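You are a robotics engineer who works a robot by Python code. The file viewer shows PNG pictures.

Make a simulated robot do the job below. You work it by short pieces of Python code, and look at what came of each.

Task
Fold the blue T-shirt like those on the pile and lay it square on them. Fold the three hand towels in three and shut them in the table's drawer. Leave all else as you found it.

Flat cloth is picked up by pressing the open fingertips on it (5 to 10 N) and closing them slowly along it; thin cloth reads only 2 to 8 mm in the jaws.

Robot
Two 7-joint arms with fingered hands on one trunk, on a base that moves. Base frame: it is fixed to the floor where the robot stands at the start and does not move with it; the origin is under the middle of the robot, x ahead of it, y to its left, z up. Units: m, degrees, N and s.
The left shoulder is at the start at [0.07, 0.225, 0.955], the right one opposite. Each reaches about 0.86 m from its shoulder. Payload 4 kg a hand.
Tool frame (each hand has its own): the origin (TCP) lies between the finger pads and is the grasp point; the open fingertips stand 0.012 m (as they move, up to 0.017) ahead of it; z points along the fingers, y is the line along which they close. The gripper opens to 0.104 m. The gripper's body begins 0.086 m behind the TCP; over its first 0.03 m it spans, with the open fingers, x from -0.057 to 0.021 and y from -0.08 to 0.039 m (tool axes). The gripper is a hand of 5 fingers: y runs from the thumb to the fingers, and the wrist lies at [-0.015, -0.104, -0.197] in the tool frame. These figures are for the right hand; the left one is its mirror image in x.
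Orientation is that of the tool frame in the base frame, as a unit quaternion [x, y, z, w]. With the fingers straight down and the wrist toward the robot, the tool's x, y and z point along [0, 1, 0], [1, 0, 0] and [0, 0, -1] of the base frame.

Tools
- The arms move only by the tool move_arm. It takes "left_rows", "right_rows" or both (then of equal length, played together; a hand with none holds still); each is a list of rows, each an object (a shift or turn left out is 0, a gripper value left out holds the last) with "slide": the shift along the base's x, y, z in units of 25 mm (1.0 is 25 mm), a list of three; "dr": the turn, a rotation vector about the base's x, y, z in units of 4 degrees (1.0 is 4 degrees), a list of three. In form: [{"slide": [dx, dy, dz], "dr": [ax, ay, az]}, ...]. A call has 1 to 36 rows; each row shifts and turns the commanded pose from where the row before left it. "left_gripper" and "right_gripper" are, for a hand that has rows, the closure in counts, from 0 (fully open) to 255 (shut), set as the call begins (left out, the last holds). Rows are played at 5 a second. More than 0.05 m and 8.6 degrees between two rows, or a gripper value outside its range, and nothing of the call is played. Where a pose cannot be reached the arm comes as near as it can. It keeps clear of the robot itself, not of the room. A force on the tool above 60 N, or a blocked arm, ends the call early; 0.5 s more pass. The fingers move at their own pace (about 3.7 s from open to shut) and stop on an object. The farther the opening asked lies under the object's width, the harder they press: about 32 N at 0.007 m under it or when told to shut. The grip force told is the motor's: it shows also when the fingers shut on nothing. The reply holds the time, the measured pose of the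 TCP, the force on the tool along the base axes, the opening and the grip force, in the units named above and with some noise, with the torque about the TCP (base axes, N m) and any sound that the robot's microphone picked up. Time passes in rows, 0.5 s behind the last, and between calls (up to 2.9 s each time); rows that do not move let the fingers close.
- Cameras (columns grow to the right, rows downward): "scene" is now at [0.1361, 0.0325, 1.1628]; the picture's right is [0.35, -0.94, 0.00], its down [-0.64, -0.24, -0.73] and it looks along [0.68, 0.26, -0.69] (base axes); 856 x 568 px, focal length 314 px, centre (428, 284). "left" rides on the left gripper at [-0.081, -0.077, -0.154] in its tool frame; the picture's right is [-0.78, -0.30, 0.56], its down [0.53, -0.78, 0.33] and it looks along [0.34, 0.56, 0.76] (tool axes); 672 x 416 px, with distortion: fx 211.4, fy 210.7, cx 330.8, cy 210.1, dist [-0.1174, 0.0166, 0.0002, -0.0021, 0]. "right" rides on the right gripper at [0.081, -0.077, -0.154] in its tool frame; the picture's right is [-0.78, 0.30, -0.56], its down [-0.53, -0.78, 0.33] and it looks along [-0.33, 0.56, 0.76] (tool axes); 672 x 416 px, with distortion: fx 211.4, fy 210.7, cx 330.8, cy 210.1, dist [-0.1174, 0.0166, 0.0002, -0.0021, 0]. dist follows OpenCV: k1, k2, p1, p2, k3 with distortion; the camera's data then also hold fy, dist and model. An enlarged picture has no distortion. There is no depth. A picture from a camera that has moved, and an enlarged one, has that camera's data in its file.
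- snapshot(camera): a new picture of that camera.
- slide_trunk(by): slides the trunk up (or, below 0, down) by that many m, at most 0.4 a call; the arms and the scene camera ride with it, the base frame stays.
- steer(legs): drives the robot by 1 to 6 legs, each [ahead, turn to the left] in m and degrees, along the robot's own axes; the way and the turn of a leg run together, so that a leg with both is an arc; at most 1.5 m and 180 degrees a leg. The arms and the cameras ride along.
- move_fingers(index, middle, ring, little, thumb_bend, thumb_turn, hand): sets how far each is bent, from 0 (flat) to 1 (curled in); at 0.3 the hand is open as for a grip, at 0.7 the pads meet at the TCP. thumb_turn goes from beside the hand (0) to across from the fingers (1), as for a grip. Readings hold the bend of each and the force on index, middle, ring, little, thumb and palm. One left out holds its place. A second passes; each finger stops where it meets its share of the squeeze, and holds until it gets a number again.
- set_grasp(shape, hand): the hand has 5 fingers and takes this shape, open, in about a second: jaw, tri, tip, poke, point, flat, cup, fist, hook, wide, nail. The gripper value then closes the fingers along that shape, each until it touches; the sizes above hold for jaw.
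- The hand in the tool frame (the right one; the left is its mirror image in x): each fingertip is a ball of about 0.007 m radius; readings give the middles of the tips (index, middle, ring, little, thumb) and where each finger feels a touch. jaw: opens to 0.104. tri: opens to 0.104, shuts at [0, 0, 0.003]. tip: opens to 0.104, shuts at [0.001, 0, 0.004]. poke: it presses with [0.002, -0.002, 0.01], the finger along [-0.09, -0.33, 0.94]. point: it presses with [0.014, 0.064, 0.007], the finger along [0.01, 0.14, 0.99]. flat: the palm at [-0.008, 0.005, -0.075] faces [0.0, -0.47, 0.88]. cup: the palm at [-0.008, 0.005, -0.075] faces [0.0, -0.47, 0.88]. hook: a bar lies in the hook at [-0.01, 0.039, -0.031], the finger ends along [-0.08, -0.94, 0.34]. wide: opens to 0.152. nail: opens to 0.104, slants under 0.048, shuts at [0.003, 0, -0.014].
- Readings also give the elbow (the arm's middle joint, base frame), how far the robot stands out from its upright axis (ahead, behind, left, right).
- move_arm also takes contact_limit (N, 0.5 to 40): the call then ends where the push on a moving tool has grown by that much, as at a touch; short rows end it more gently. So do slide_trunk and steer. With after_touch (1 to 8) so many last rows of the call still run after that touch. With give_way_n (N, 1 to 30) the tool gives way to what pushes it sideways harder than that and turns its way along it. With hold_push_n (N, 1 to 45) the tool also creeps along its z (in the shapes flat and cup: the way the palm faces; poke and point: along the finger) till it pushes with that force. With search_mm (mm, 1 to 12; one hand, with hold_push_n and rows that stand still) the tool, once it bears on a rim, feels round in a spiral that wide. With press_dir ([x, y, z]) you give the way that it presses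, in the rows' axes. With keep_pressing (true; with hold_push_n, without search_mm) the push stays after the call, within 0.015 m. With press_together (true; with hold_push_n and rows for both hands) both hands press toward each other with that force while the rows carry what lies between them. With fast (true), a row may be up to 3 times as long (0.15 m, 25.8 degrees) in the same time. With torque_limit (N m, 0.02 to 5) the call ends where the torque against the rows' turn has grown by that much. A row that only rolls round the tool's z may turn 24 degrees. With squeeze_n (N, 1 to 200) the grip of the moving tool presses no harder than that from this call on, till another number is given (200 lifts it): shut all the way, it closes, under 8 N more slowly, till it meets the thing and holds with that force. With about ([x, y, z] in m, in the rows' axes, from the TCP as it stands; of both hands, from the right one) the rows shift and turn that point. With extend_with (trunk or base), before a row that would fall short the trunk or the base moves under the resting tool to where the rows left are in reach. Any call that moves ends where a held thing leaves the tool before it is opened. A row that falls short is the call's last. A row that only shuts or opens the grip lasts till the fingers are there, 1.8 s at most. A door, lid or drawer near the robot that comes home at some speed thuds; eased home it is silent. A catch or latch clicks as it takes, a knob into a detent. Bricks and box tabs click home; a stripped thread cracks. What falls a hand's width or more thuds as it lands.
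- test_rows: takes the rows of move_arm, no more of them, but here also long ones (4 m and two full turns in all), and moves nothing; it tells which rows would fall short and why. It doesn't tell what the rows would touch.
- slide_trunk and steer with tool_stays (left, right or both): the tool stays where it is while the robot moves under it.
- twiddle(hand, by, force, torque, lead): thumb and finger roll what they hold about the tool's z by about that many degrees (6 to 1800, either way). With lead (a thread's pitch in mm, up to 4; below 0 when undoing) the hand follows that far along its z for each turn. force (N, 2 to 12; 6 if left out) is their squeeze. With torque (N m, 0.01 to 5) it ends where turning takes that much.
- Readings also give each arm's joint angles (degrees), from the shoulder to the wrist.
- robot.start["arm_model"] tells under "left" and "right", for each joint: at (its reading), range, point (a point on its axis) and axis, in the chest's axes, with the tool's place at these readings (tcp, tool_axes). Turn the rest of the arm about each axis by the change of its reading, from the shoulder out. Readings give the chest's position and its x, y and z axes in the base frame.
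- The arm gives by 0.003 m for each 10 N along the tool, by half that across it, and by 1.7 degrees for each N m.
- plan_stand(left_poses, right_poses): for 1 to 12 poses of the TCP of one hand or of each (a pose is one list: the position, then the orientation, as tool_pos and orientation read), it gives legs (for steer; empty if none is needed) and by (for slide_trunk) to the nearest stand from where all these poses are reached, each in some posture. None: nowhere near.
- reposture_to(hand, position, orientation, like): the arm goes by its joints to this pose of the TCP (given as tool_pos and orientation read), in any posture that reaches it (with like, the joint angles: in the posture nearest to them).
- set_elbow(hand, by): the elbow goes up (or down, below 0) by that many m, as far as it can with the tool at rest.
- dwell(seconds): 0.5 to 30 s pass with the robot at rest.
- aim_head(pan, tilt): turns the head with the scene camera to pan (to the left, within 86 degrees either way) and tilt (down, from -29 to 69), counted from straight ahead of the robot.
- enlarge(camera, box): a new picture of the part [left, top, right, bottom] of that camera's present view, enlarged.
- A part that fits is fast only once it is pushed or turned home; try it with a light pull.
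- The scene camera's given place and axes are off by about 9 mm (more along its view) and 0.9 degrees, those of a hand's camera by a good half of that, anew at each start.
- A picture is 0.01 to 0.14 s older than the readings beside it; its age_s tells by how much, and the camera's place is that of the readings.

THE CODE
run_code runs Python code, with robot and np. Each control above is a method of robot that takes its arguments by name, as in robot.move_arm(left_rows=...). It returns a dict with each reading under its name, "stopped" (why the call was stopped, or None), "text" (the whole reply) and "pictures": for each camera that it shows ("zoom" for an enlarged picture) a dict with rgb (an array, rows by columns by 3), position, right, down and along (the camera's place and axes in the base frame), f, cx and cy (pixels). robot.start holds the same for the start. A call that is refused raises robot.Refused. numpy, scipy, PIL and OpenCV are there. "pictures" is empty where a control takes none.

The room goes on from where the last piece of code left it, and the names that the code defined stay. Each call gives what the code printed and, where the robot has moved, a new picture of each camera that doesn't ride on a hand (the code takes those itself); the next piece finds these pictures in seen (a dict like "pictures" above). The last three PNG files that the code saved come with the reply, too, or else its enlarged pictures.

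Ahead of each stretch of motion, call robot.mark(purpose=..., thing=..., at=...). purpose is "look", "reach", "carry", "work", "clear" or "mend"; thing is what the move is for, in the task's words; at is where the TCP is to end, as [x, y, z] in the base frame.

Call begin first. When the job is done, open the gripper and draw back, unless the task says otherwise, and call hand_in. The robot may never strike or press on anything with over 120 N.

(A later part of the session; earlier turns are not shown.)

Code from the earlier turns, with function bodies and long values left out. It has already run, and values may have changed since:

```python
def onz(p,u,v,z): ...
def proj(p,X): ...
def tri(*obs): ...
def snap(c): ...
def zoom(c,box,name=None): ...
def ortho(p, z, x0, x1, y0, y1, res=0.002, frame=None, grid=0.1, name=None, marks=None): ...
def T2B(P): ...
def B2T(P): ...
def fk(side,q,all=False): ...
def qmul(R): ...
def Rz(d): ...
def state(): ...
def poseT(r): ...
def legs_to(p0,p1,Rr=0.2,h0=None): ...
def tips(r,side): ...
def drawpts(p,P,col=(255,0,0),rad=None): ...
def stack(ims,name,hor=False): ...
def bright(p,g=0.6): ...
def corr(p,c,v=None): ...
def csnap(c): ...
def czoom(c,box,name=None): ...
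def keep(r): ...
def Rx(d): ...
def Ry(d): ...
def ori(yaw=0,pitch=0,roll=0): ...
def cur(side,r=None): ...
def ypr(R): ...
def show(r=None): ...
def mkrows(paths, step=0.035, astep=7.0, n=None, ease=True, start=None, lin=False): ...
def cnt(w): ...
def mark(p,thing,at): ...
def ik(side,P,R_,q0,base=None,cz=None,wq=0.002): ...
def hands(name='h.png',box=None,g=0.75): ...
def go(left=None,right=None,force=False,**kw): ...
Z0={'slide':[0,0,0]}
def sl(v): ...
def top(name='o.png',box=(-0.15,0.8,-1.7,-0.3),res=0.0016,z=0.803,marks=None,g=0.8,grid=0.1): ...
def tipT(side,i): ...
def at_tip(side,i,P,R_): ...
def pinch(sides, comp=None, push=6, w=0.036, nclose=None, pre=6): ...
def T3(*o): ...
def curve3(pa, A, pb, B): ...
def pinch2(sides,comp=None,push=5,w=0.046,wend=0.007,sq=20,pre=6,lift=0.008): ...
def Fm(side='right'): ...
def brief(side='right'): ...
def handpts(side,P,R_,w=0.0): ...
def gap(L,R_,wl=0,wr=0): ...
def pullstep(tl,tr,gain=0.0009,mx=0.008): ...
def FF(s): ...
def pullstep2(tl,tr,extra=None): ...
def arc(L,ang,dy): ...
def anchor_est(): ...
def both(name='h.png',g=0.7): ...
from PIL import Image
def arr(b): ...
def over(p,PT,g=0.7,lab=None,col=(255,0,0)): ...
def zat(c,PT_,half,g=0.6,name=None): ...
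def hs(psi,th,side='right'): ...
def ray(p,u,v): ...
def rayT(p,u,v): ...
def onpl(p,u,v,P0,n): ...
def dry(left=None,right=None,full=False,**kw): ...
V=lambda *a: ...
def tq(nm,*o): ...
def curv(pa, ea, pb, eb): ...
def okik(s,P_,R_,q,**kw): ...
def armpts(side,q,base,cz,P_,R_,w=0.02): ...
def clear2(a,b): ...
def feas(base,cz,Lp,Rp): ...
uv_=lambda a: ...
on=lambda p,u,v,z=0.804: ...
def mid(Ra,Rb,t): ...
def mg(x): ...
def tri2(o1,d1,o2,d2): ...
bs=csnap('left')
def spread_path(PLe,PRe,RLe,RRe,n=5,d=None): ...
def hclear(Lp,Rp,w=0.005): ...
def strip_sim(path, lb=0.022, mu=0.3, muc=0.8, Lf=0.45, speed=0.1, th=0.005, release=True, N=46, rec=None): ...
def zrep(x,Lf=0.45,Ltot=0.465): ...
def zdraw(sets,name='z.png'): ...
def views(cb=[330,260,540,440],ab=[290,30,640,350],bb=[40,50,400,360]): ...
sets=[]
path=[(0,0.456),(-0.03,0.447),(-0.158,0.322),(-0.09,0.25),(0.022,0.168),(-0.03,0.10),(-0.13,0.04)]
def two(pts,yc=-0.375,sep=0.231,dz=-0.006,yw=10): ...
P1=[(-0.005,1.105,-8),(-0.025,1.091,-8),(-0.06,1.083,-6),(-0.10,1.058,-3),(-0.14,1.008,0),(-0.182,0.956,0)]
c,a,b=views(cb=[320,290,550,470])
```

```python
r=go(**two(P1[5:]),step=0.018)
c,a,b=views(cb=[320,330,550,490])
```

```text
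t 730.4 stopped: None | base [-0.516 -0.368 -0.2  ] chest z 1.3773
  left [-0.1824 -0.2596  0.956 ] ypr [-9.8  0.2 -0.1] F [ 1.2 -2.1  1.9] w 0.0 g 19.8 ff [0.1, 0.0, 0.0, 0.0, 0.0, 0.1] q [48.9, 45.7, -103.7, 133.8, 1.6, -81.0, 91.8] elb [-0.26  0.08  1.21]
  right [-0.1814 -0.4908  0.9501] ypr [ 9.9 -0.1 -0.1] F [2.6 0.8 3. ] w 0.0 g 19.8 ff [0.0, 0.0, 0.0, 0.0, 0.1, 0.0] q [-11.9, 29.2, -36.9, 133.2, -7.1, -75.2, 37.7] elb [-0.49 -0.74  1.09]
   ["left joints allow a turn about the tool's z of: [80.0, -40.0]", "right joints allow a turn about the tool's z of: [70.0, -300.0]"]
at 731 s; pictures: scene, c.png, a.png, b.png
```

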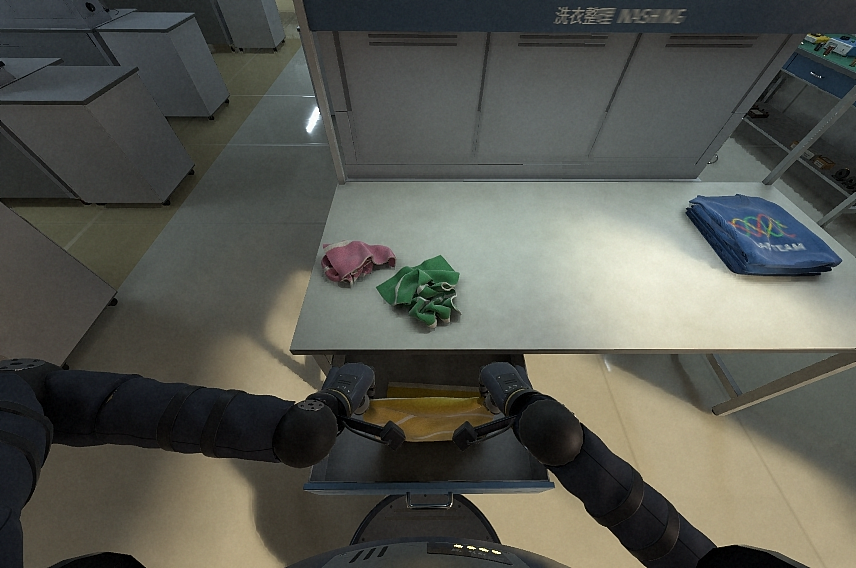

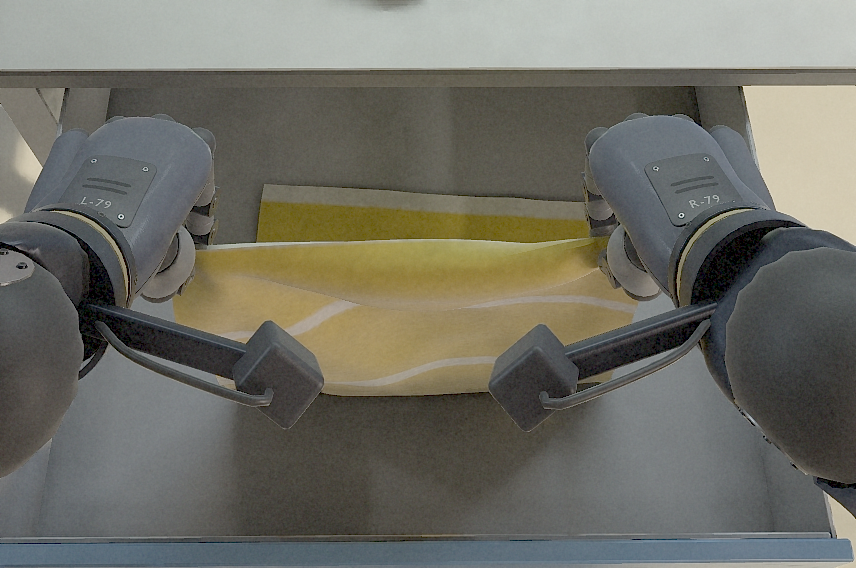

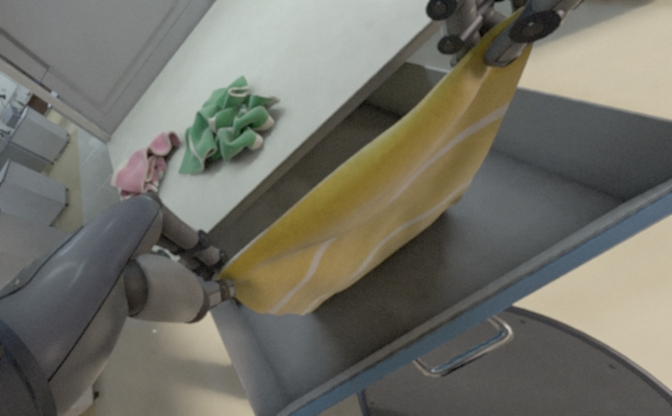

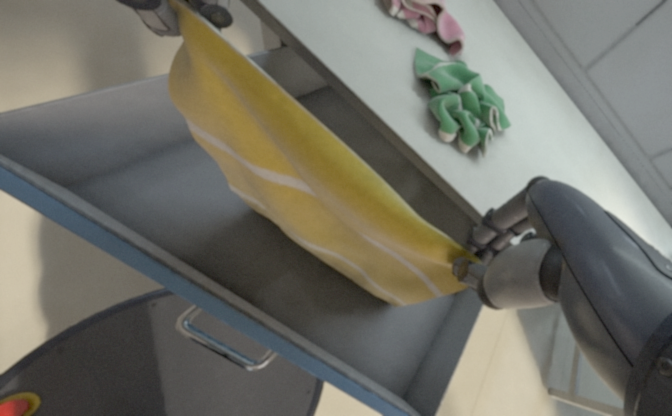

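```python
for q in [(265,184),(258,240),(420,193),(584,203)]: print(on(c,*q,0.639))
for q in [(330,394),(420,396),(490,392)]: print('bulge',on(c,*q,0.67))
print('front inner top',on(c,420,540,0.758))
```

```text
[-0.0284 -0.2627  0.639 ]
[-0.0752 -0.26    0.639 ]
[-0.0371 -0.3939  0.639 ]
[-0.0466 -0.5315  0.639 ]
bulge [-0.1972 -0.3242  0.67  ]
bulge [-0.1991 -0.3902  0.67  ]
bulge [-0.1969 -0.4416  0.67  ]
front inner top [-0.2972 -0.3867  0.758 ]
at 731 s; pictures: none, as the robot has not moved
```

```python
st=[(0.021,0.453),(0.001,0.445),(-0.029,0.438),(-0.069,0.413),(-0.109,0.363),(-0.144,0.318)]
fm=lambda z:tuple(float(z[k]) for k in ('s1','s2','x_end0','x_f1','x_f2','x_top','hmax'))
sets=[]
for nm,rest in {'1':[(-0.07,0.255),(0.003,0.185),(0.003,0.15),(-0.04,0.09),(-0.122,0.04)],
                '2':[(-0.07,0.265),(0.003,0.205),(0.003,0.15),(-0.04,0.085),(-0.118,0.04)],
                '3':[(-0.07,0.245),(0.003,0.165),(-0.04,0.095),(-0.122,0.04)]}.items():
    for lb in (0.021,0.026,0.032):
        o_=strip_sim(st+rest,lb=lb,mu=0.4,speed=0.08,Lf=0.443); print(nm,lb,fm(zrep(o_[-1],0.443)))
        if lb==0.026: sets.append((st+rest,o_[4:]))
zdraw(sets)
```

```text
1 0.021 (0.148, 0.305, 0.001, -0.147, 0.01, -0.15, 0.012)
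1 0.026 (0.148, 0.305, -0.002, -0.147, 0.001, -0.147, 0.028)
1 0.032 (0.158, 0.315, 0.001, -0.147, 0.0, -0.133, 0.033)
2 0.021 (0.148, 0.305, 0.001, -0.146, 0.004, -0.153, 0.023)
2 0.026 (0.138, 0.295, -0.002, -0.138, 0.011, -0.144, 0.028)
2 0.032 (0.148, 0.315, 0.001, -0.143, 0.007, -0.132, 0.033)
3 0.021 (0.158, 0.315, 0.001, -0.157, -0.005, -0.153, 0.022)
3 0.026 (0.158, 0.315, -0.002, -0.155, -0.009, -0.151, 0.029)
3 0.032 (0.167, 0.335, 0.001, -0.154, -0.0, -0.12, 0.035)
at 731 s; pictures: z.png
```

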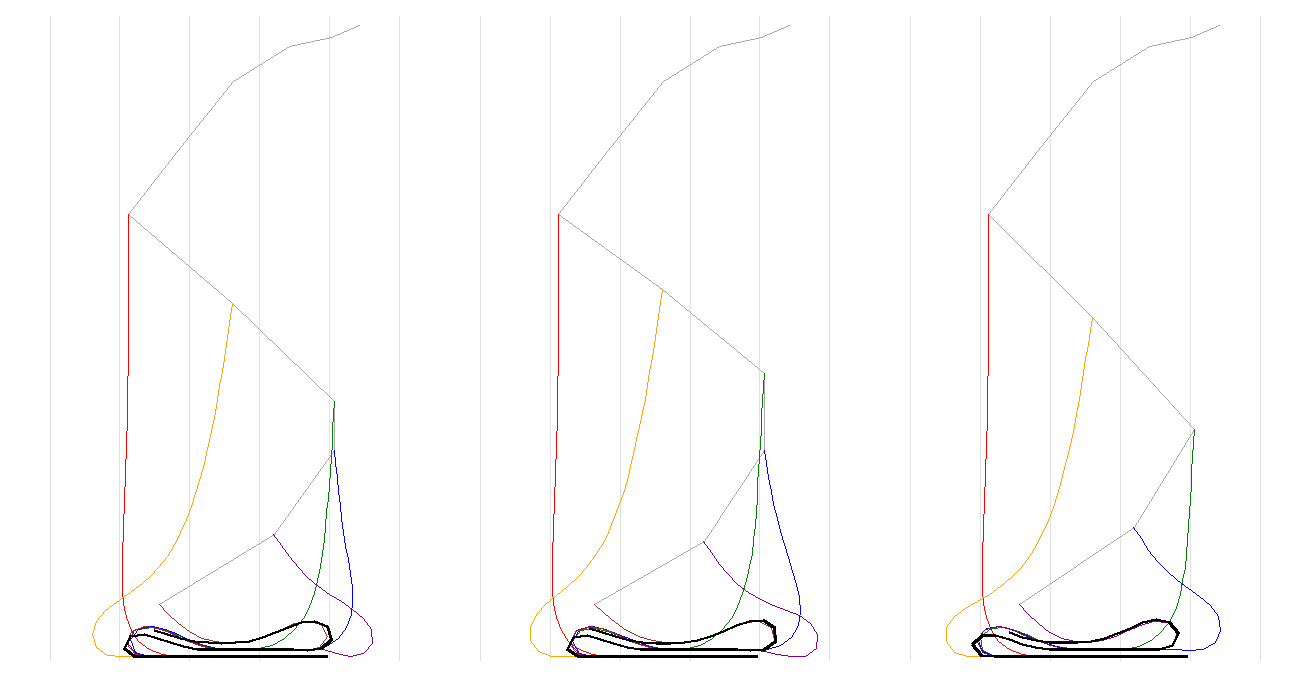

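```python
def zpts(rel,hem,skew,floor=0.635,sep=0.231,dm=0.02,yo=0.004,yw=10):
    # rel: (x from hem, height, pitch, share of dm taken along x); dm: how much deeper the right pinch sits than the left
    Lw=[];Rw=[]; Q=Rz(skew)
    for x,h,pt,k in rel:
        for sg,W in ((1,Lw),(-1,Rw)):
            p=V(hem[0],hem[1],floor)+Q@V(x-sg*k*dm/2,yo+sg*sep/2,h+sg*(1-k)*dm/2); W.append((p,ori(skew-sg*yw,pt)))
    return dict(left=Lw,right=Rw)
def room(side,P,R_,w=0.0):
    Hp,Hr=handpts(side,P,R_,w)
    bx=lambda lo,hi:(np.linalg.norm(np.maximum(0,np.maximum(np.array(lo)-Hp,Hp-np.array(hi))),axis=1)-Hr).min()
    return round(float(min(bx((0,-1.8,0.775),(0.7,-0.02,0.8)),bx((-0.305,-0.66,0.62),(-0.293,-0.105,0.76)),bx((-0.3,-0.117,0.62),(0.1,-0.105,0.75)),bx((-0.3,-0.657,0.62),(0.1,-0.645,0.75)))),3)
hemY=(-0.038,-0.400)
relA=[(-0.07,0.255,-14,0),(-0.002,0.185,-28,0)]; relB=[(-0.006,0.148,-26,0),(-0.042,0.09,-15,0.4),(-0.122,0.04,-3,1)]
W=zpts(relA+relB,hemY,-3.9)
print([(room('left',*l),room('right',*r_)) for l,r_ in zip(W['left'],W['right'])])
print(dry(**W,step=0.018))
r=go(**zpts(relA,hemY,-3.9),step=0.018)
c,a,b=views(cb=[320,320,550,480])
```

```text
[(0.123, 0.124), (0.029, 0.031), (0.011, 0.027), (0.036, 0.051), (0.044, 0.044)]
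(25, 'every row is in reach')
t 734.2 stopped: None | base [-0.516 -0.368 -0.2  ] chest z 1.3771
  left [-0.0325 -0.281   0.8304] ypr [-14.2 -28.    0.4] F [ 1.3 -1.1  2.8] w 0.0 g 20.2 ff [0.0, 0.0, 0.0, 0.0, 0.1, 0.0] q [39.0, 32.1, -104.4, 87.7, -42.8, -56.5, 117.1] elb [-0.27  0.01  1.15]
  right [-0.0475 -0.5112  0.8101] ypr [  6.5 -27.9  -0.3] F [ 0.8 -0.6 -0.6] w 0.0 g 20.1 ff [0.0, 0.0, 0.1, 0.1, 0.1, 0.0] q [-13.1, 8.7, -18.8, 86.4, -55.3, -13.2, 63.9] elb [-0.5  -0.64  1.05]
   ["left joints allow a turn about the tool's z of: [70.0, -150.0]", "right joints allow a turn about the tool's z of: [10.0, -310.0]"]
at 734 s; pictures: scene, c.png, a.png, b.png
```

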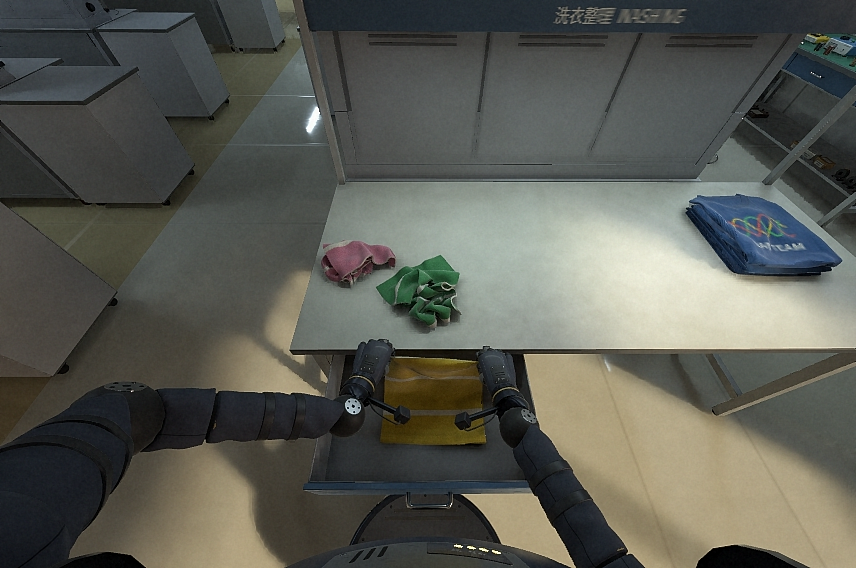

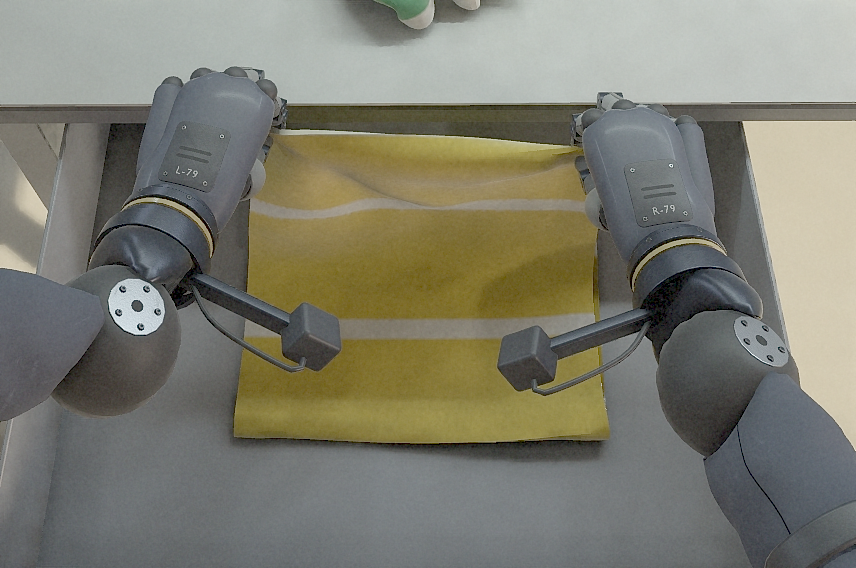

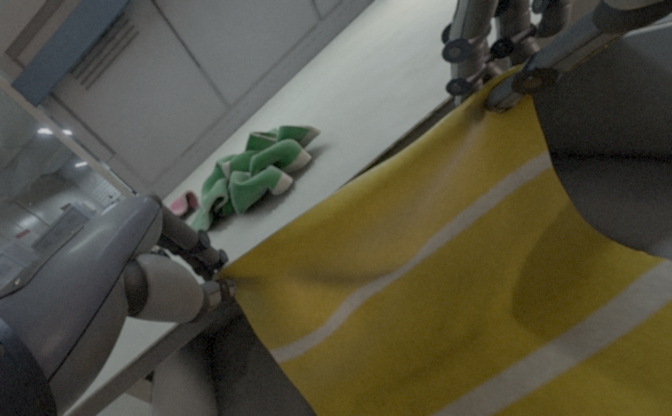

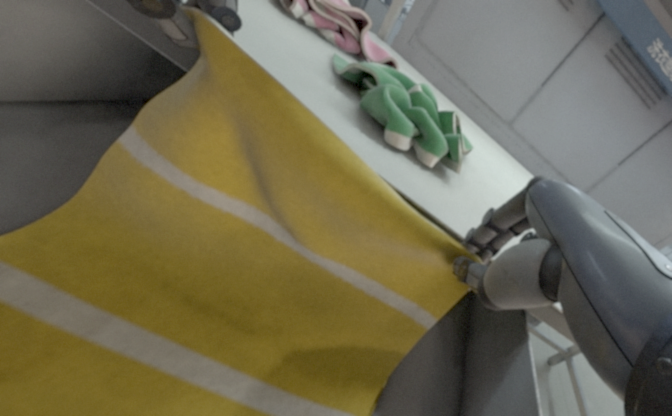

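```python
for q in [(234,437),(420,443),(609,439)]: print('fold',on(c,*q,0.648))
for q in [(246,330),(420,328),(595,322)]: print('stripe2',on(c,*q,0.645))
a2=csnap('left'); b2=csnap('right'); both('h.png',0.6)
```

```text
fold [-0.1975 -0.2516  0.648 ]
fold [-0.2028 -0.3906  0.648 ]
fold [-0.2013 -0.5321  0.648 ]
stripe2 [-0.12   -0.2543  0.645 ]
stripe2 [-0.1195 -0.3923  0.645 ]
stripe2 [-0.1161 -0.5319  0.645 ]
at 734 s; pictures: h.png
```

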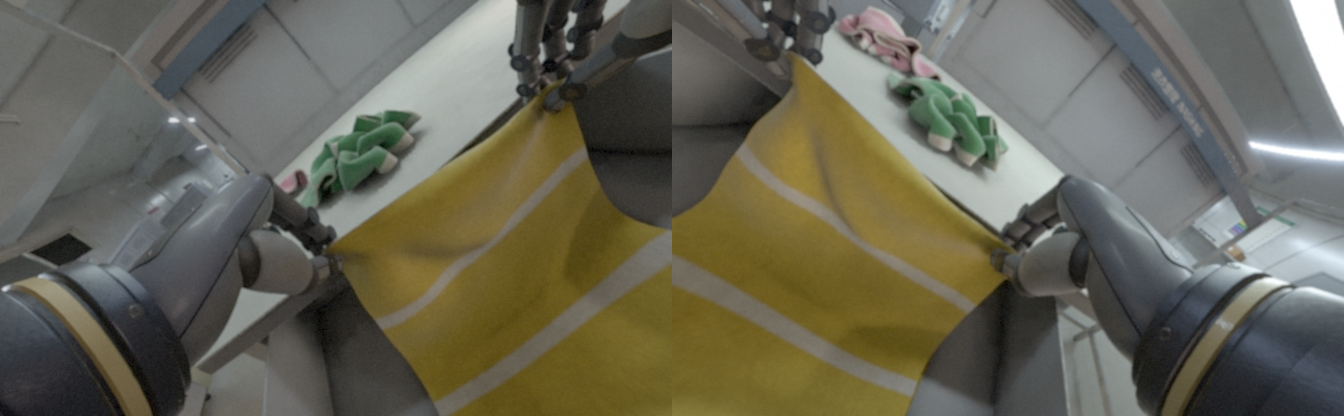

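```python
pL,RL=cur('left'); pR,RR=cur('right')
r=go(left=[(V(-0.018,-0.283,0.862),RL)],right=[(V(-0.040,-0.5095,0.820),RR)],step=0.012)
c=czoom('scene',[320,320,550,480]); Image.fromarray(arr(bright(c,0.5))).save('c.png')
```

```text
t 735.9 stopped: None | base [-0.516 -0.368 -0.2  ] chest z 1.3772
  left [-0.0174 -0.2827  0.8615] ypr [-14.2 -28.    0.5] F [ 1.2 -1.5  0.2] w 0.0 g 20.0 ff [0.0, 0.0, 0.1, 0.0, 0.0, 0.0] q [42.7, 33.9, -103.9, 92.7, -37.9, -56.8, 112.8] elb [-0.25  0.02  1.16]
  right [-0.0402 -0.5099  0.8198] ypr [  6.5 -27.9  -0.1] F [ 0.8  1.4 -2.6] w 0.0 g 20.1 ff [0.0, 0.1, 0.0, 0.0, 0.1, 0.0] q [-11.7, 10.7, -21.3, 87.8, -51.5, -16.2, 62.5] elb [-0.49 -0.65  1.06]
   ["left joints allow a turn about the tool's z of: [310.0, -150.0]", "right joints allow a turn about the tool's z of: [20.0, -310.0]"]
at 736 s; pictures: scene, c.png
```

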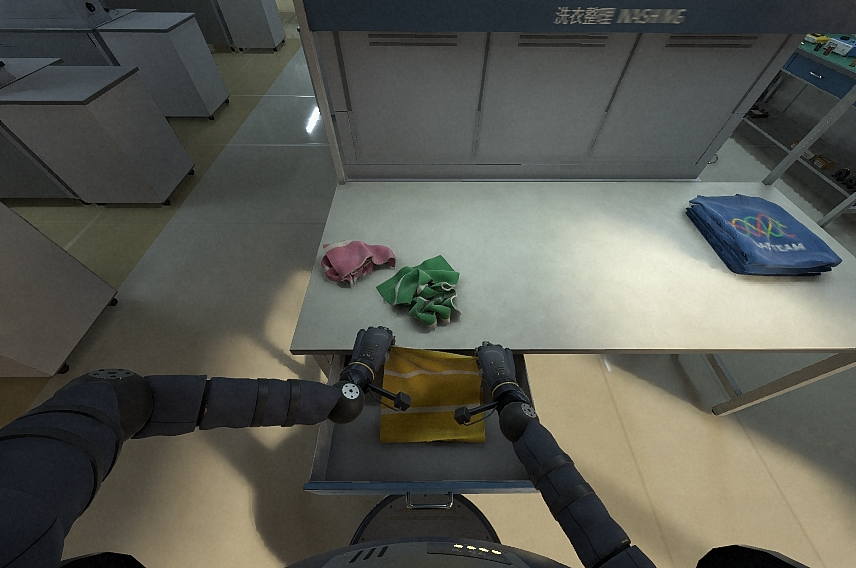

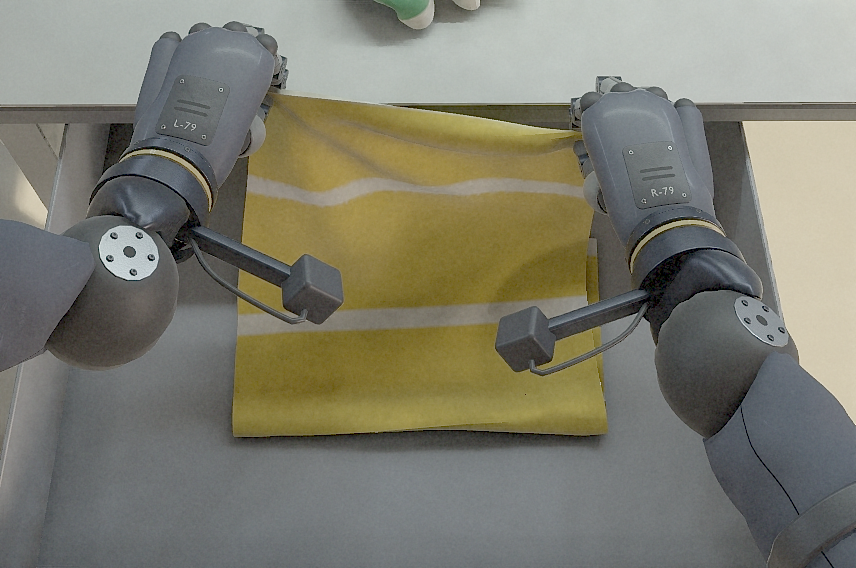

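```python
print('hem R',on(c,596,238,0.639),'fold',on(c,234,436,0.648),on(c,607,434,0.648),'stripe',on(c,237,326,0.645),on(c,586,303,0.645))
r=go(left=[(V(-0.024,-0.306,0.848),RL)],right=[(V(-0.040,-0.536,0.830),RR)],step=0.012)
c=czoom('scene',[320,320,550,480]); Image.fromarray(arr(bright(c,0.5))).save('c.png')
```

```text
hem R [-0.0464 -0.5416  0.639 ] fold [-0.1968 -0.2514  0.648 ] [-0.1979 -0.5309  0.648 ] stripe [-0.1168 -0.2468  0.645 ] [-0.1013 -0.5263  0.645 ]
t 737.5 stopped: None | base [-0.516 -0.368 -0.2  ] chest z 1.3772
  left [-0.0236 -0.3059  0.8487] ypr [-14.2 -28.    0.4] F [2.4 1.6 1.9] w 0.0 g 20.5 ff [0.0, 0.0, 0.1, 0.0, 0.1, 0.0] q [40.6, 29.9, -103.3, 89.5, -38.5, -58.0, 112.5] elb [-0.26  0.    1.15]
  right [-0.0402 -0.5356  0.8297] ypr [  6.5 -27.9  -0.3] F [ 2.6  1.1 -1.5] w 0.0 g 19.9 ff [0.0, 0.0, 0.0, 0.0, 0.1, 0.0] q [-12.0, 15.8, -21.9, 90.7, -46.3, -17.1, 62.0] elb [-0.49 -0.68  1.06]
   ["left joints allow a turn about the tool's z of: [310.0, -150.0]", "right joints allow a turn about the tool's z of: [30.0, -300.0]"]
at 738 s; pictures: scene, c.png
```

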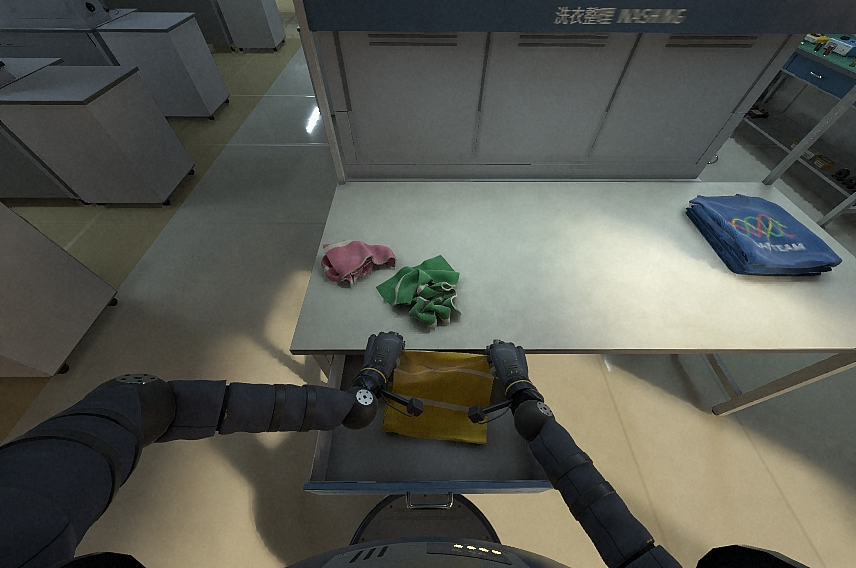

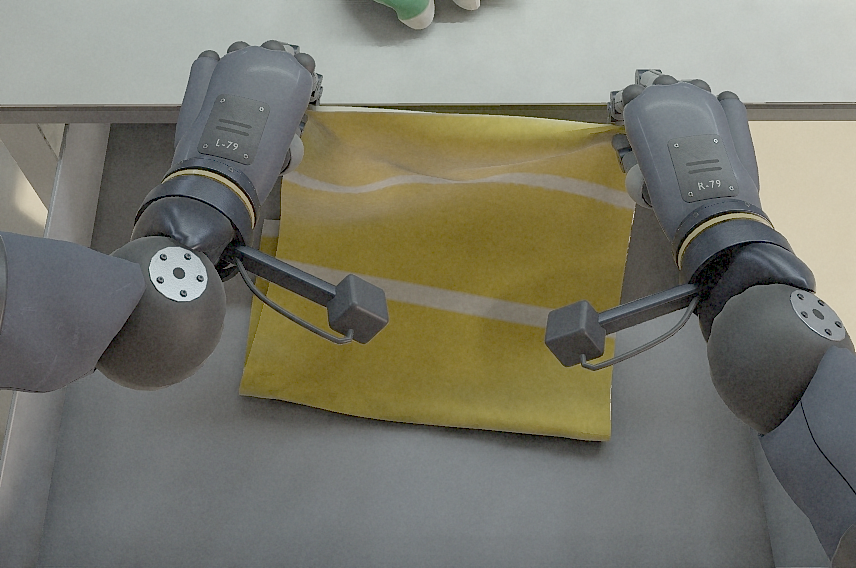

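```python
print('hem L',on(c,263,220,0.639),'fold',on(c,240,394,0.648),on(c,610,440,0.648),'stripe',on(c,277,270,0.645),on(c,548,318,0.645))
r=go(left=[(V(-0.028,-0.2925,0.833),RL)],right=[(V(-0.042,-0.5225,0.810),RR)],step=0.012)
c=czoom('scene',[320,320,550,480]); Image.fromarray(arr(bright(c,0.5))).save('c.png')
```

```text
hem L [-0.0289 -0.261   0.639 ] fold [-0.1677 -0.2536  0.648 ] [-0.202  -0.5327  0.648 ] stripe [-0.073 -0.276  0.645] [-0.1127 -0.4946  0.645 ]
t 738.5 stopped: None | base [-0.516 -0.368 -0.2  ] chest z 1.3778
  left [-0.0281 -0.292   0.8324] ypr [-14.2 -28.    0.4] F [ 2.1 -1.7  1.4] w 0.0 g 19.8 ff [0.0, 0.1, 0.0, 0.0, 0.1, 0.0] q [39.0, 30.5, -103.5, 86.9, -41.7, -56.5, 115.7] elb [-0.26  0.01  1.15]
  right [-0.0416 -0.5222  0.811 ] ypr [  6.5 -27.9  -0.3] F [ 2.6 -1.1 -0.3] w 0.0 g 20.2 ff [0.0, 0.0, 0.0, 0.1, 0.0, 0.1] q [-12.1, 10.5, -19.0, 86.0, -53.6, -13.2, 64.2] elb [-0.5  -0.65  1.06]
   ["left joints allow a turn about the tool's z of: [70.0, -150.0]", "right joints allow a turn about the tool's z of: [20.0, -310.0]"]
at 739 s; pictures: scene, c.png
```

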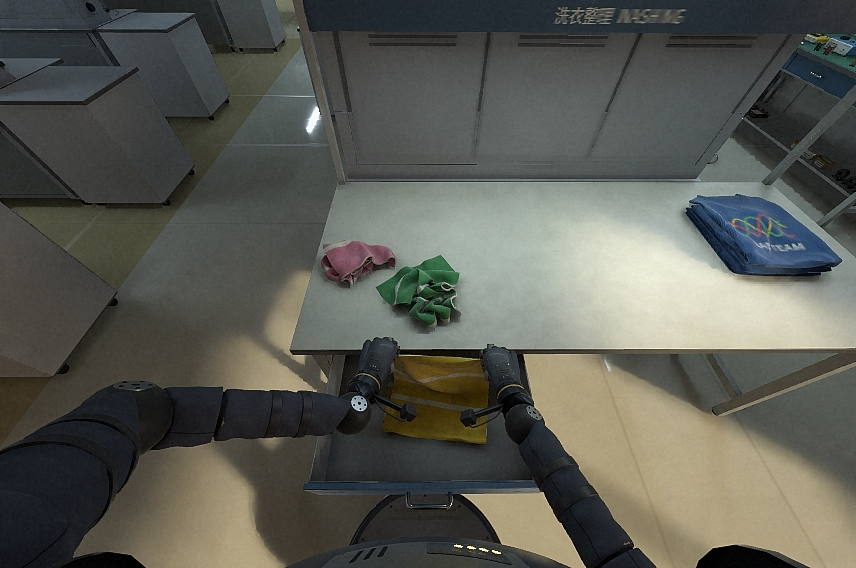

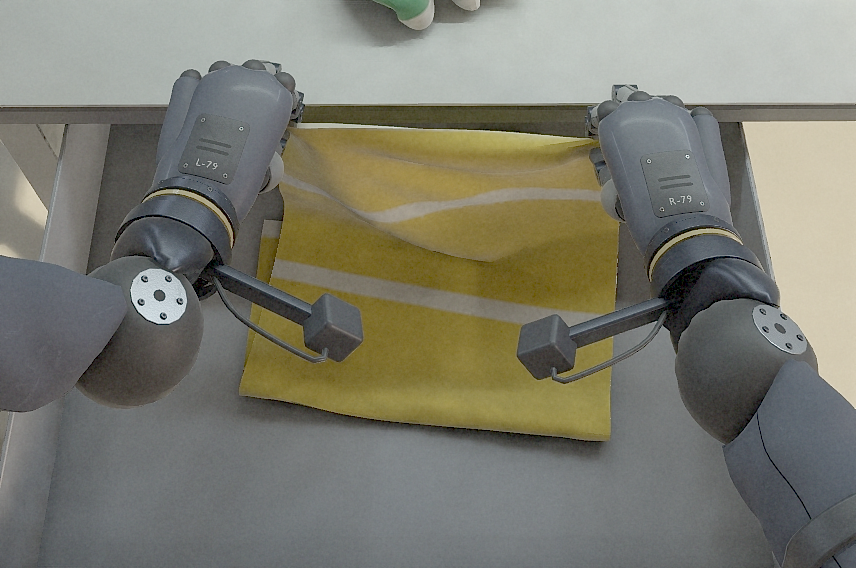

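```python
r=go(left=[(V(-0.022,-0.285,0.857),RL)],right=[(V(-0.038,-0.515,0.839),RR)],step=0.012)
c=czoom('scene',[320,320,550,480]); Image.fromarray(arr(bright(c,0.5))).save('c.png')
```

```text
t 740.3 stopped: None | base [-0.516 -0.368 -0.2  ] chest z 1.3778
  left [-0.0217 -0.2858  0.8579] ypr [-14.2 -28.    0.5] F [ 1.9 -1.9 -0.7] w 0.0 g 20.5 ff [0.1, 0.0, 0.0, 0.0, 0.0, 0.0] q [42.0, 33.3, -104.0, 92.2, -38.5, -57.4, 113.1] elb [-0.26  0.02  1.16]
  right [-0.0381 -0.5151  0.8383] ypr [  6.5 -27.9  -0.3] F [ 2.5 -1.3 -4.7] w 0.0 g 19.8 ff [0.1, 0.0, 0.0, 0.1, 0.1, 0.0] q [-11.1, 14.8, -24.3, 92.0, -46.2, -20.5, 61.1] elb [-0.49 -0.67  1.06]
   ["left joints allow a turn about the tool's z of: [310.0, -150.0]", "right joints allow a turn about the tool's z of: [30.0, -310.0]"]
at 740 s; pictures: scene, c.png
```

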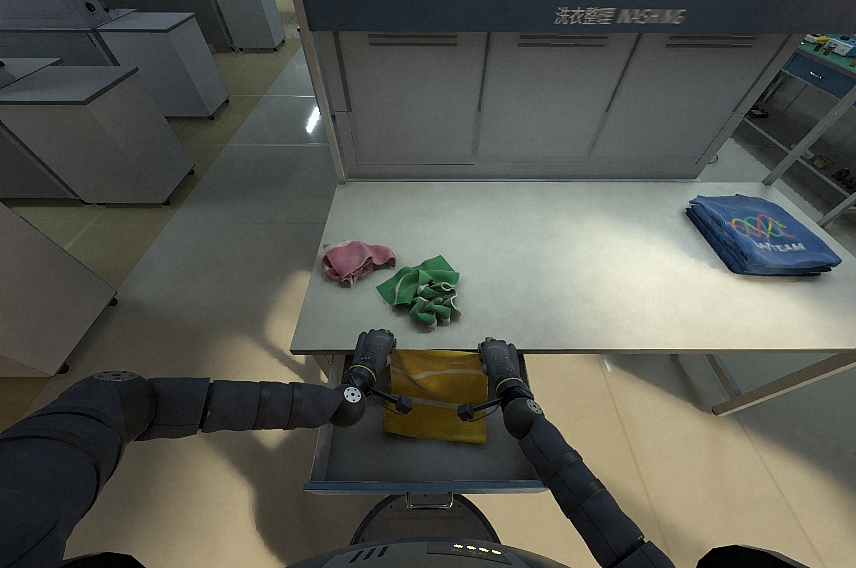

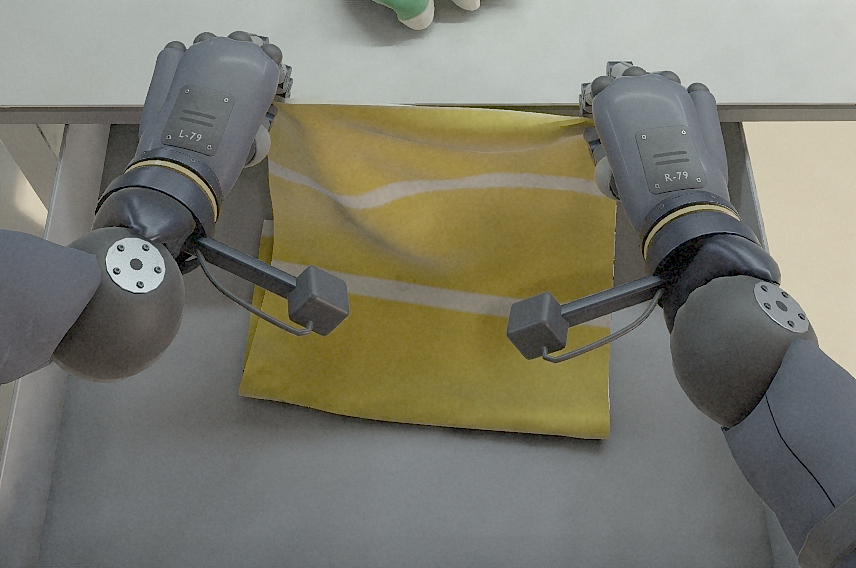

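```python
relB=[(-0.003,0.17,-28,0),(-0.010,0.135,-25,0.1),(-0.044,0.085,-15,0.5),(-0.108,0.042,-5,1)]
W=zpts(relB,hemY,-5.5,yo=-0.001)
print([(room('left',*l),room('right',*r_)) for l,r_ in zip(W['left'],W['right'])])
mark('work','yellow hand towel',V(-0.15,-0.39,0.675))
r=go(**W,step=0.016)
c=czoom('scene',[320,340,550,500]); Image.fromarray(arr(bright(c,0.5))).save('c.png'); both('h.png',0.6)
```

```text
[(0.014, 0.035), (0.012, 0.031), (0.037, 0.056), (0.053, 0.048)]
t 744.4 stopped: None | base [-0.516 -0.368 -0.2  ] chest z 1.3768
  left [-0.1455 -0.2744  0.6767] ypr [-15.2  -5.1   0.1] F [ 2.3 -2.3  1.5] w 0.0 g 19.8 ff [0.0, 0.1, 0.0, 0.0, 0.0, 0.0] q [30.4, 22.8, -109.2, 68.4, -30.1, -44.1, 116.4] elb [-0.29 -0.03  1.1 ]
  right [-0.1467 -0.5064  0.677 ] ypr [ 4.4 -5.2  0.1] F [3.8 0.2 1.4] w 0.0 g 19.7 ff [0.0, 0.0, 0.1, 0.0, 0.0, 0.1] q [-10.1, 10.5, -29.3, 70.2, -39.0, -22.5, 59.5] elb [-0.49 -0.65  1.05]
   ["left joints allow a turn about the tool's z of: [40.0, -110.0]", "right joints allow a turn about the tool's z of: [30.0, -320.0]"]
at 744 s; pictures: scene, c.png, h.png
```

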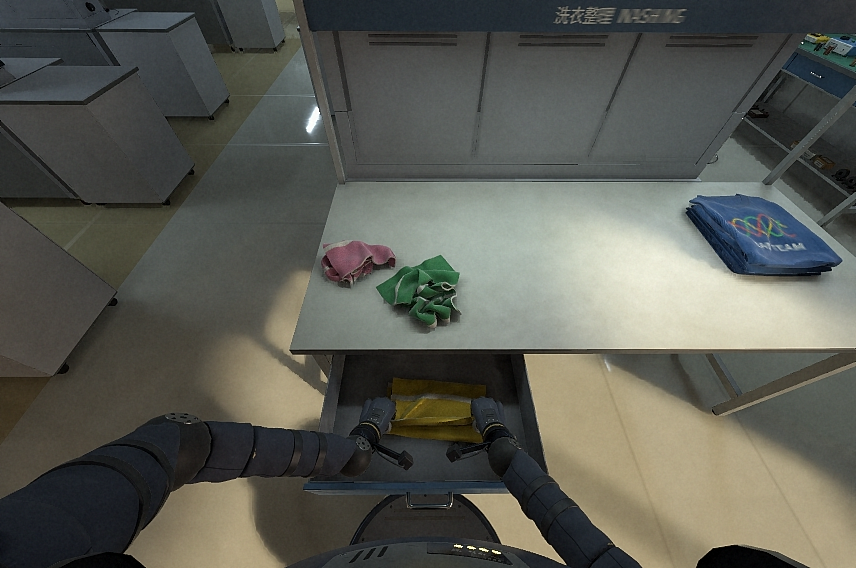

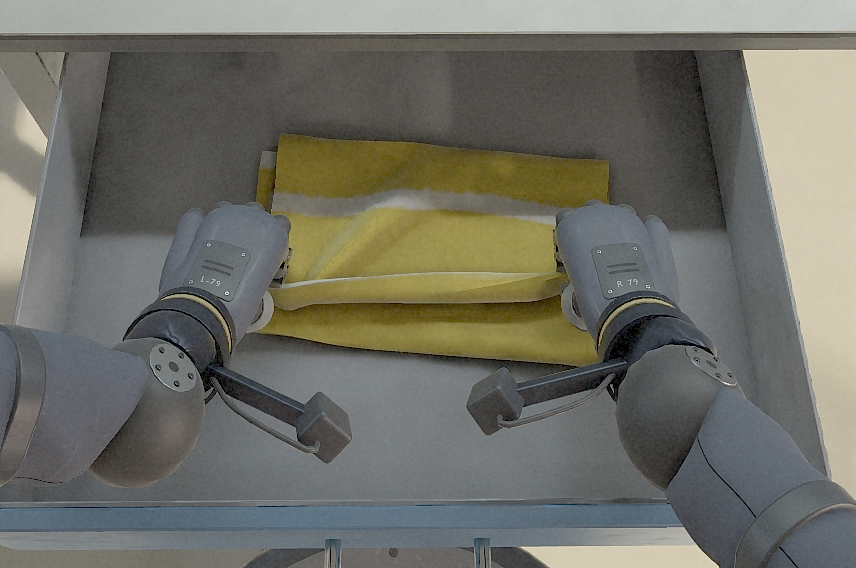

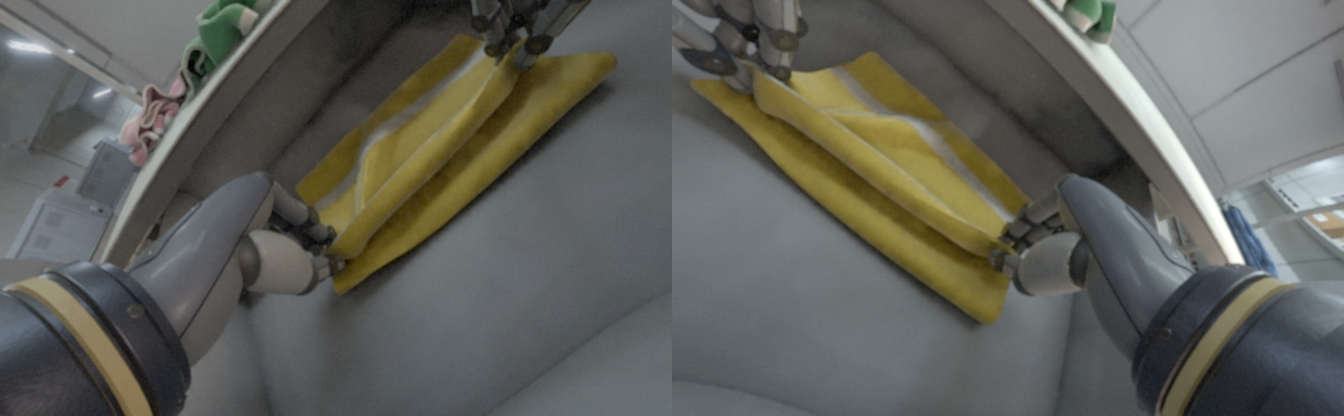

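```python
for nm,q,z in [('hemL',(262,151),0.639),('f2L',(281,134),0.65),('f2M',(430,144),0.65),('f2R',(609,160),0.65),('s1L',(273,204),0.652),('s1M',(470,204),0.655),('s1R',(555,213),0.652),('f1M',(420,354),0.648),('f1R',(595,366),0.648),('topM',(420,273),0.69)]: print(nm,on(c,*q,z))
```

```text
hemL [-0.0308 -0.2603  0.639 ]
f2L [-0.0204 -0.2766  0.65  ]
f2M [-0.03   -0.4021  0.65  ]
f2R [-0.0447 -0.551   0.65  ]
s1L [-0.0794 -0.2737  0.652 ]
s1M [-0.0816 -0.4331  0.655 ]
s1R [-0.0884 -0.5016  0.652 ]
f1M [-0.1906 -0.3907  0.648 ]
f1R [-0.1999 -0.5216  0.648 ]
topM [-0.1437 -0.3908  0.69  ]
at 744 s; pictures: none, as the robot has not moved
```

```python
r=go(left=[(V(-0.163,-0.274,0.668),ori(-15,-10))],right=[(V(-0.168,-0.505,0.668),ori(4,-10))],step=0.008,quiet=True)
mark('clear','yellow hand towel',V(-0.18,-0.39,0.75))
r=keep(robot.move_arm(left_rows=[Z0]*5,right_rows=[Z0]*5,left_gripper=cnt(0.03),right_gripper=cnt(0.03)));print(r['stopped'],r['left_width'],r['right_width'])
Lw=[(V(-0.172,-0.237,0.672),ori(-15,-8)),(V(-0.172,-0.222,0.72),ori(-15,-5)),(V(-0.15,-0.21,0.83),ori(-15,-5))]
Rw=[(V(-0.18,-0.548,0.672),ori(4,-8)),(V(-0.18,-0.556,0.72),ori(6,-5)),(V(-0.15,-0.57,0.83),ori(10,-5))]
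print([(room('left',*l,0.03),room('right',*r_,0.03)) for l,r_ in zip(Lw,Rw)])
r=go(left=Lw,right=Rw,step=0.02)
c=czoom('scene',[340,350,530,480]); Image.fromarray(arr(bright(c,0.5))).save('c.png'); both('h.png',0.6)
```

```text
None 0.0308 0.0325
[(0.022, 0.014), (0.061, 0.041), (0.092, 0.082)]
t 751.3 stopped: None | base [-0.516 -0.368 -0.2  ] chest z 1.3774
  left [-0.1505 -0.21    0.8299] ypr [-15.  -5.  -0.] F [-0.5 -0.7 -0.1] w 0.0308 g 0.1 ff [0.0, 0.0, 0.0, 0.1, 0.0, 0.1] q [43.5, 47.5, -111.4, 109.2, -19.1, -54.7, 102.3] elb [-0.29  0.09  1.2 ]
  right [-0.1489 -0.5699  0.8299] ypr [10.  -4.8 -0.1] F [ 0.3 -0.2 -2.2] w 0.0325 g 0.1 ff [0.0, 0.0, 0.0, 0.0, 0.0, 0.0] q [-10.8, 41.7, -39.9, 109.4, -10.9, -42.2, 53.9] elb [-0.48 -0.8   1.12]
   ["left joints allow a turn about the tool's z of: [310.0, -130.0]", "right joints allow a turn about the tool's z of: [100.0, -50.0]"]
at 751 s; pictures: scene, c.png, h.png
```

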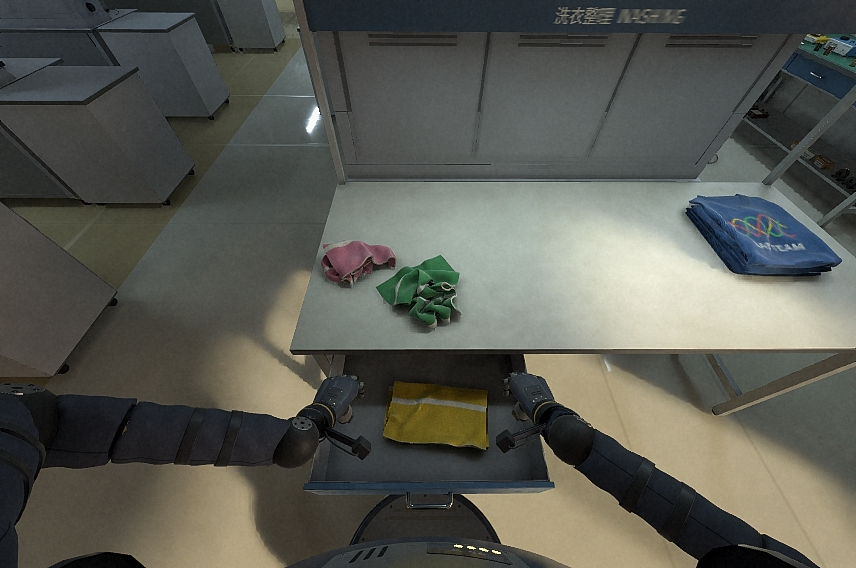

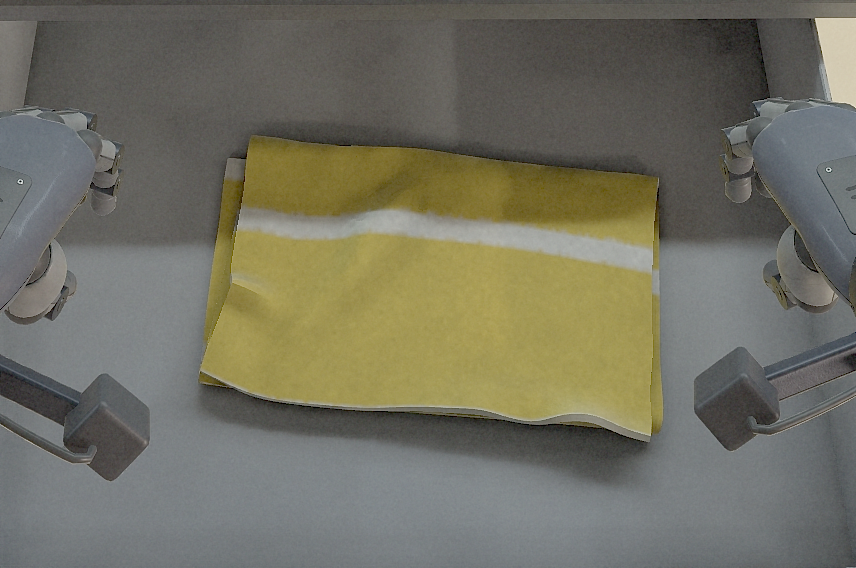

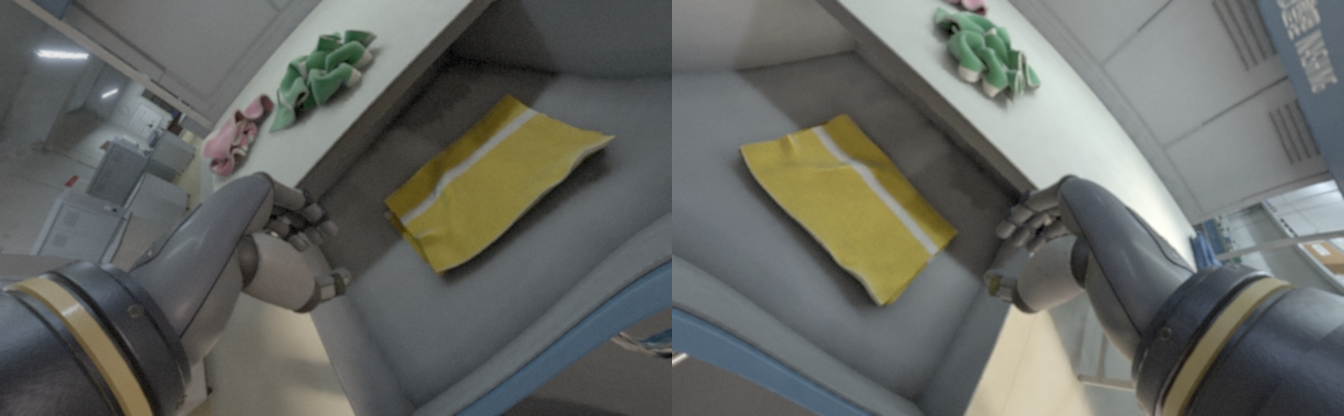

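```python
c=czoom('scene',[310,228,480,341]); Image.fromarray(arr(bright(c,0.7))).save('c.png')
a=czoom('left',[190,10,400,180]); Image.fromarray(arr(bright(a,0.7))).save('a.png')
b=czoom('right',[240,0,400,110]); Image.fromarray(arr(bright(b,0.7))).save('b.png')
```

```text
at 751 s; pictures: c.png, a.png, b.png
```

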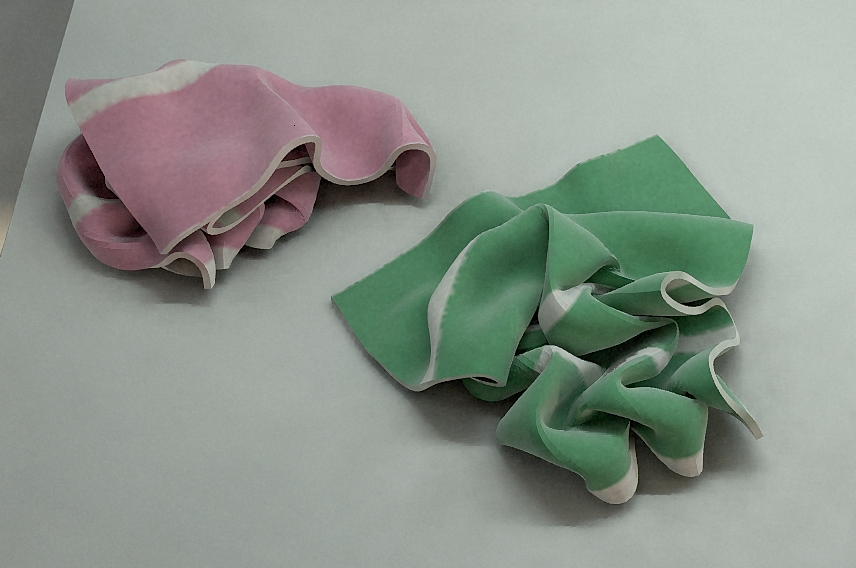

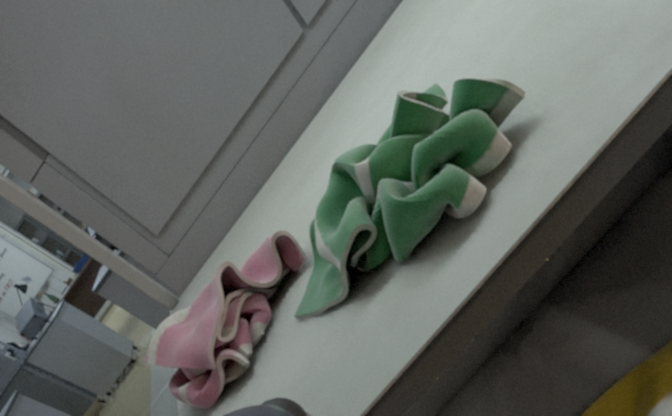

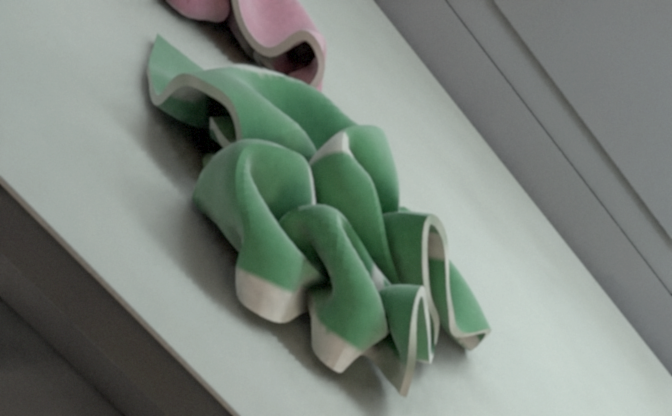

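```python
im=Image.fromarray(arr(bright(bs,0.6))).crop((400,30,672,380)).resize((816,1050)); im.save('d.png')
for q in [(445,297),(480,275),(520,252),(535,240),(500,205),(560,175)]: print(q,onpl(bs,*q,(0,-0.368,0),(0,1,0)).round(3))
G=V(0.2,-0.3,0.8)
tq('Ga',(c,332,298),(a,297,317),(b,158,35))
tq('Gc',(c,760,437),(a,524,94),(b,403,394))
tq('Pb',(c,165,252),(a,157,362))
tq('Pa',(c,422,197),(a,299,272))
print('Gb',on(c,658,135),'edge',[on(c,*q) for q in [(620,151),(580,164),(545,186),(728,218),(380,272),(430,234),(380,350)]])
```

```text
(445, 297) [-0.586 -0.368  0.477]
(480, 275) [-0.564 -0.368  0.68 ]
(520, 252) [-0.566 -0.368  0.822]
(535, 240) [-0.554 -0.368  0.876]
(500, 205) [-0.362 -0.368  0.953]
(560, 175) [-0.41  -0.368  1.04 ]
Ga [ 0.203 -0.222  0.803] [0.0007 0.0025 0.002 ] d=0.078
Gc [ 0.095 -0.472  0.817] [0.0005 0.0002 0.0006] d=0.202
Pb [ 0.172 -0.128  0.883] [0.0144 0.0144] d=0.193
Pa [ 0.291 -0.264  0.798] [0.007 0.007] d=0.098
Gb [ 0.3376 -0.4245  0.804 ] edge [array([ 0.3235, -0.3991,  0.804 ]), array([ 0.3121, -0.3729,  0.804 ]), array([ 0.2933, -0.3504,  0.804 ]), array([ 0.2659, -0.4662,  0.804 ]), array([ 0.2236, -0.2498,  0.804 ]), array([ 0.2537, -0.2788,  0.804 ]), array([ 0.1649, -0.2541,  0.804 ])]
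at 751 s; pictures: d.png
```

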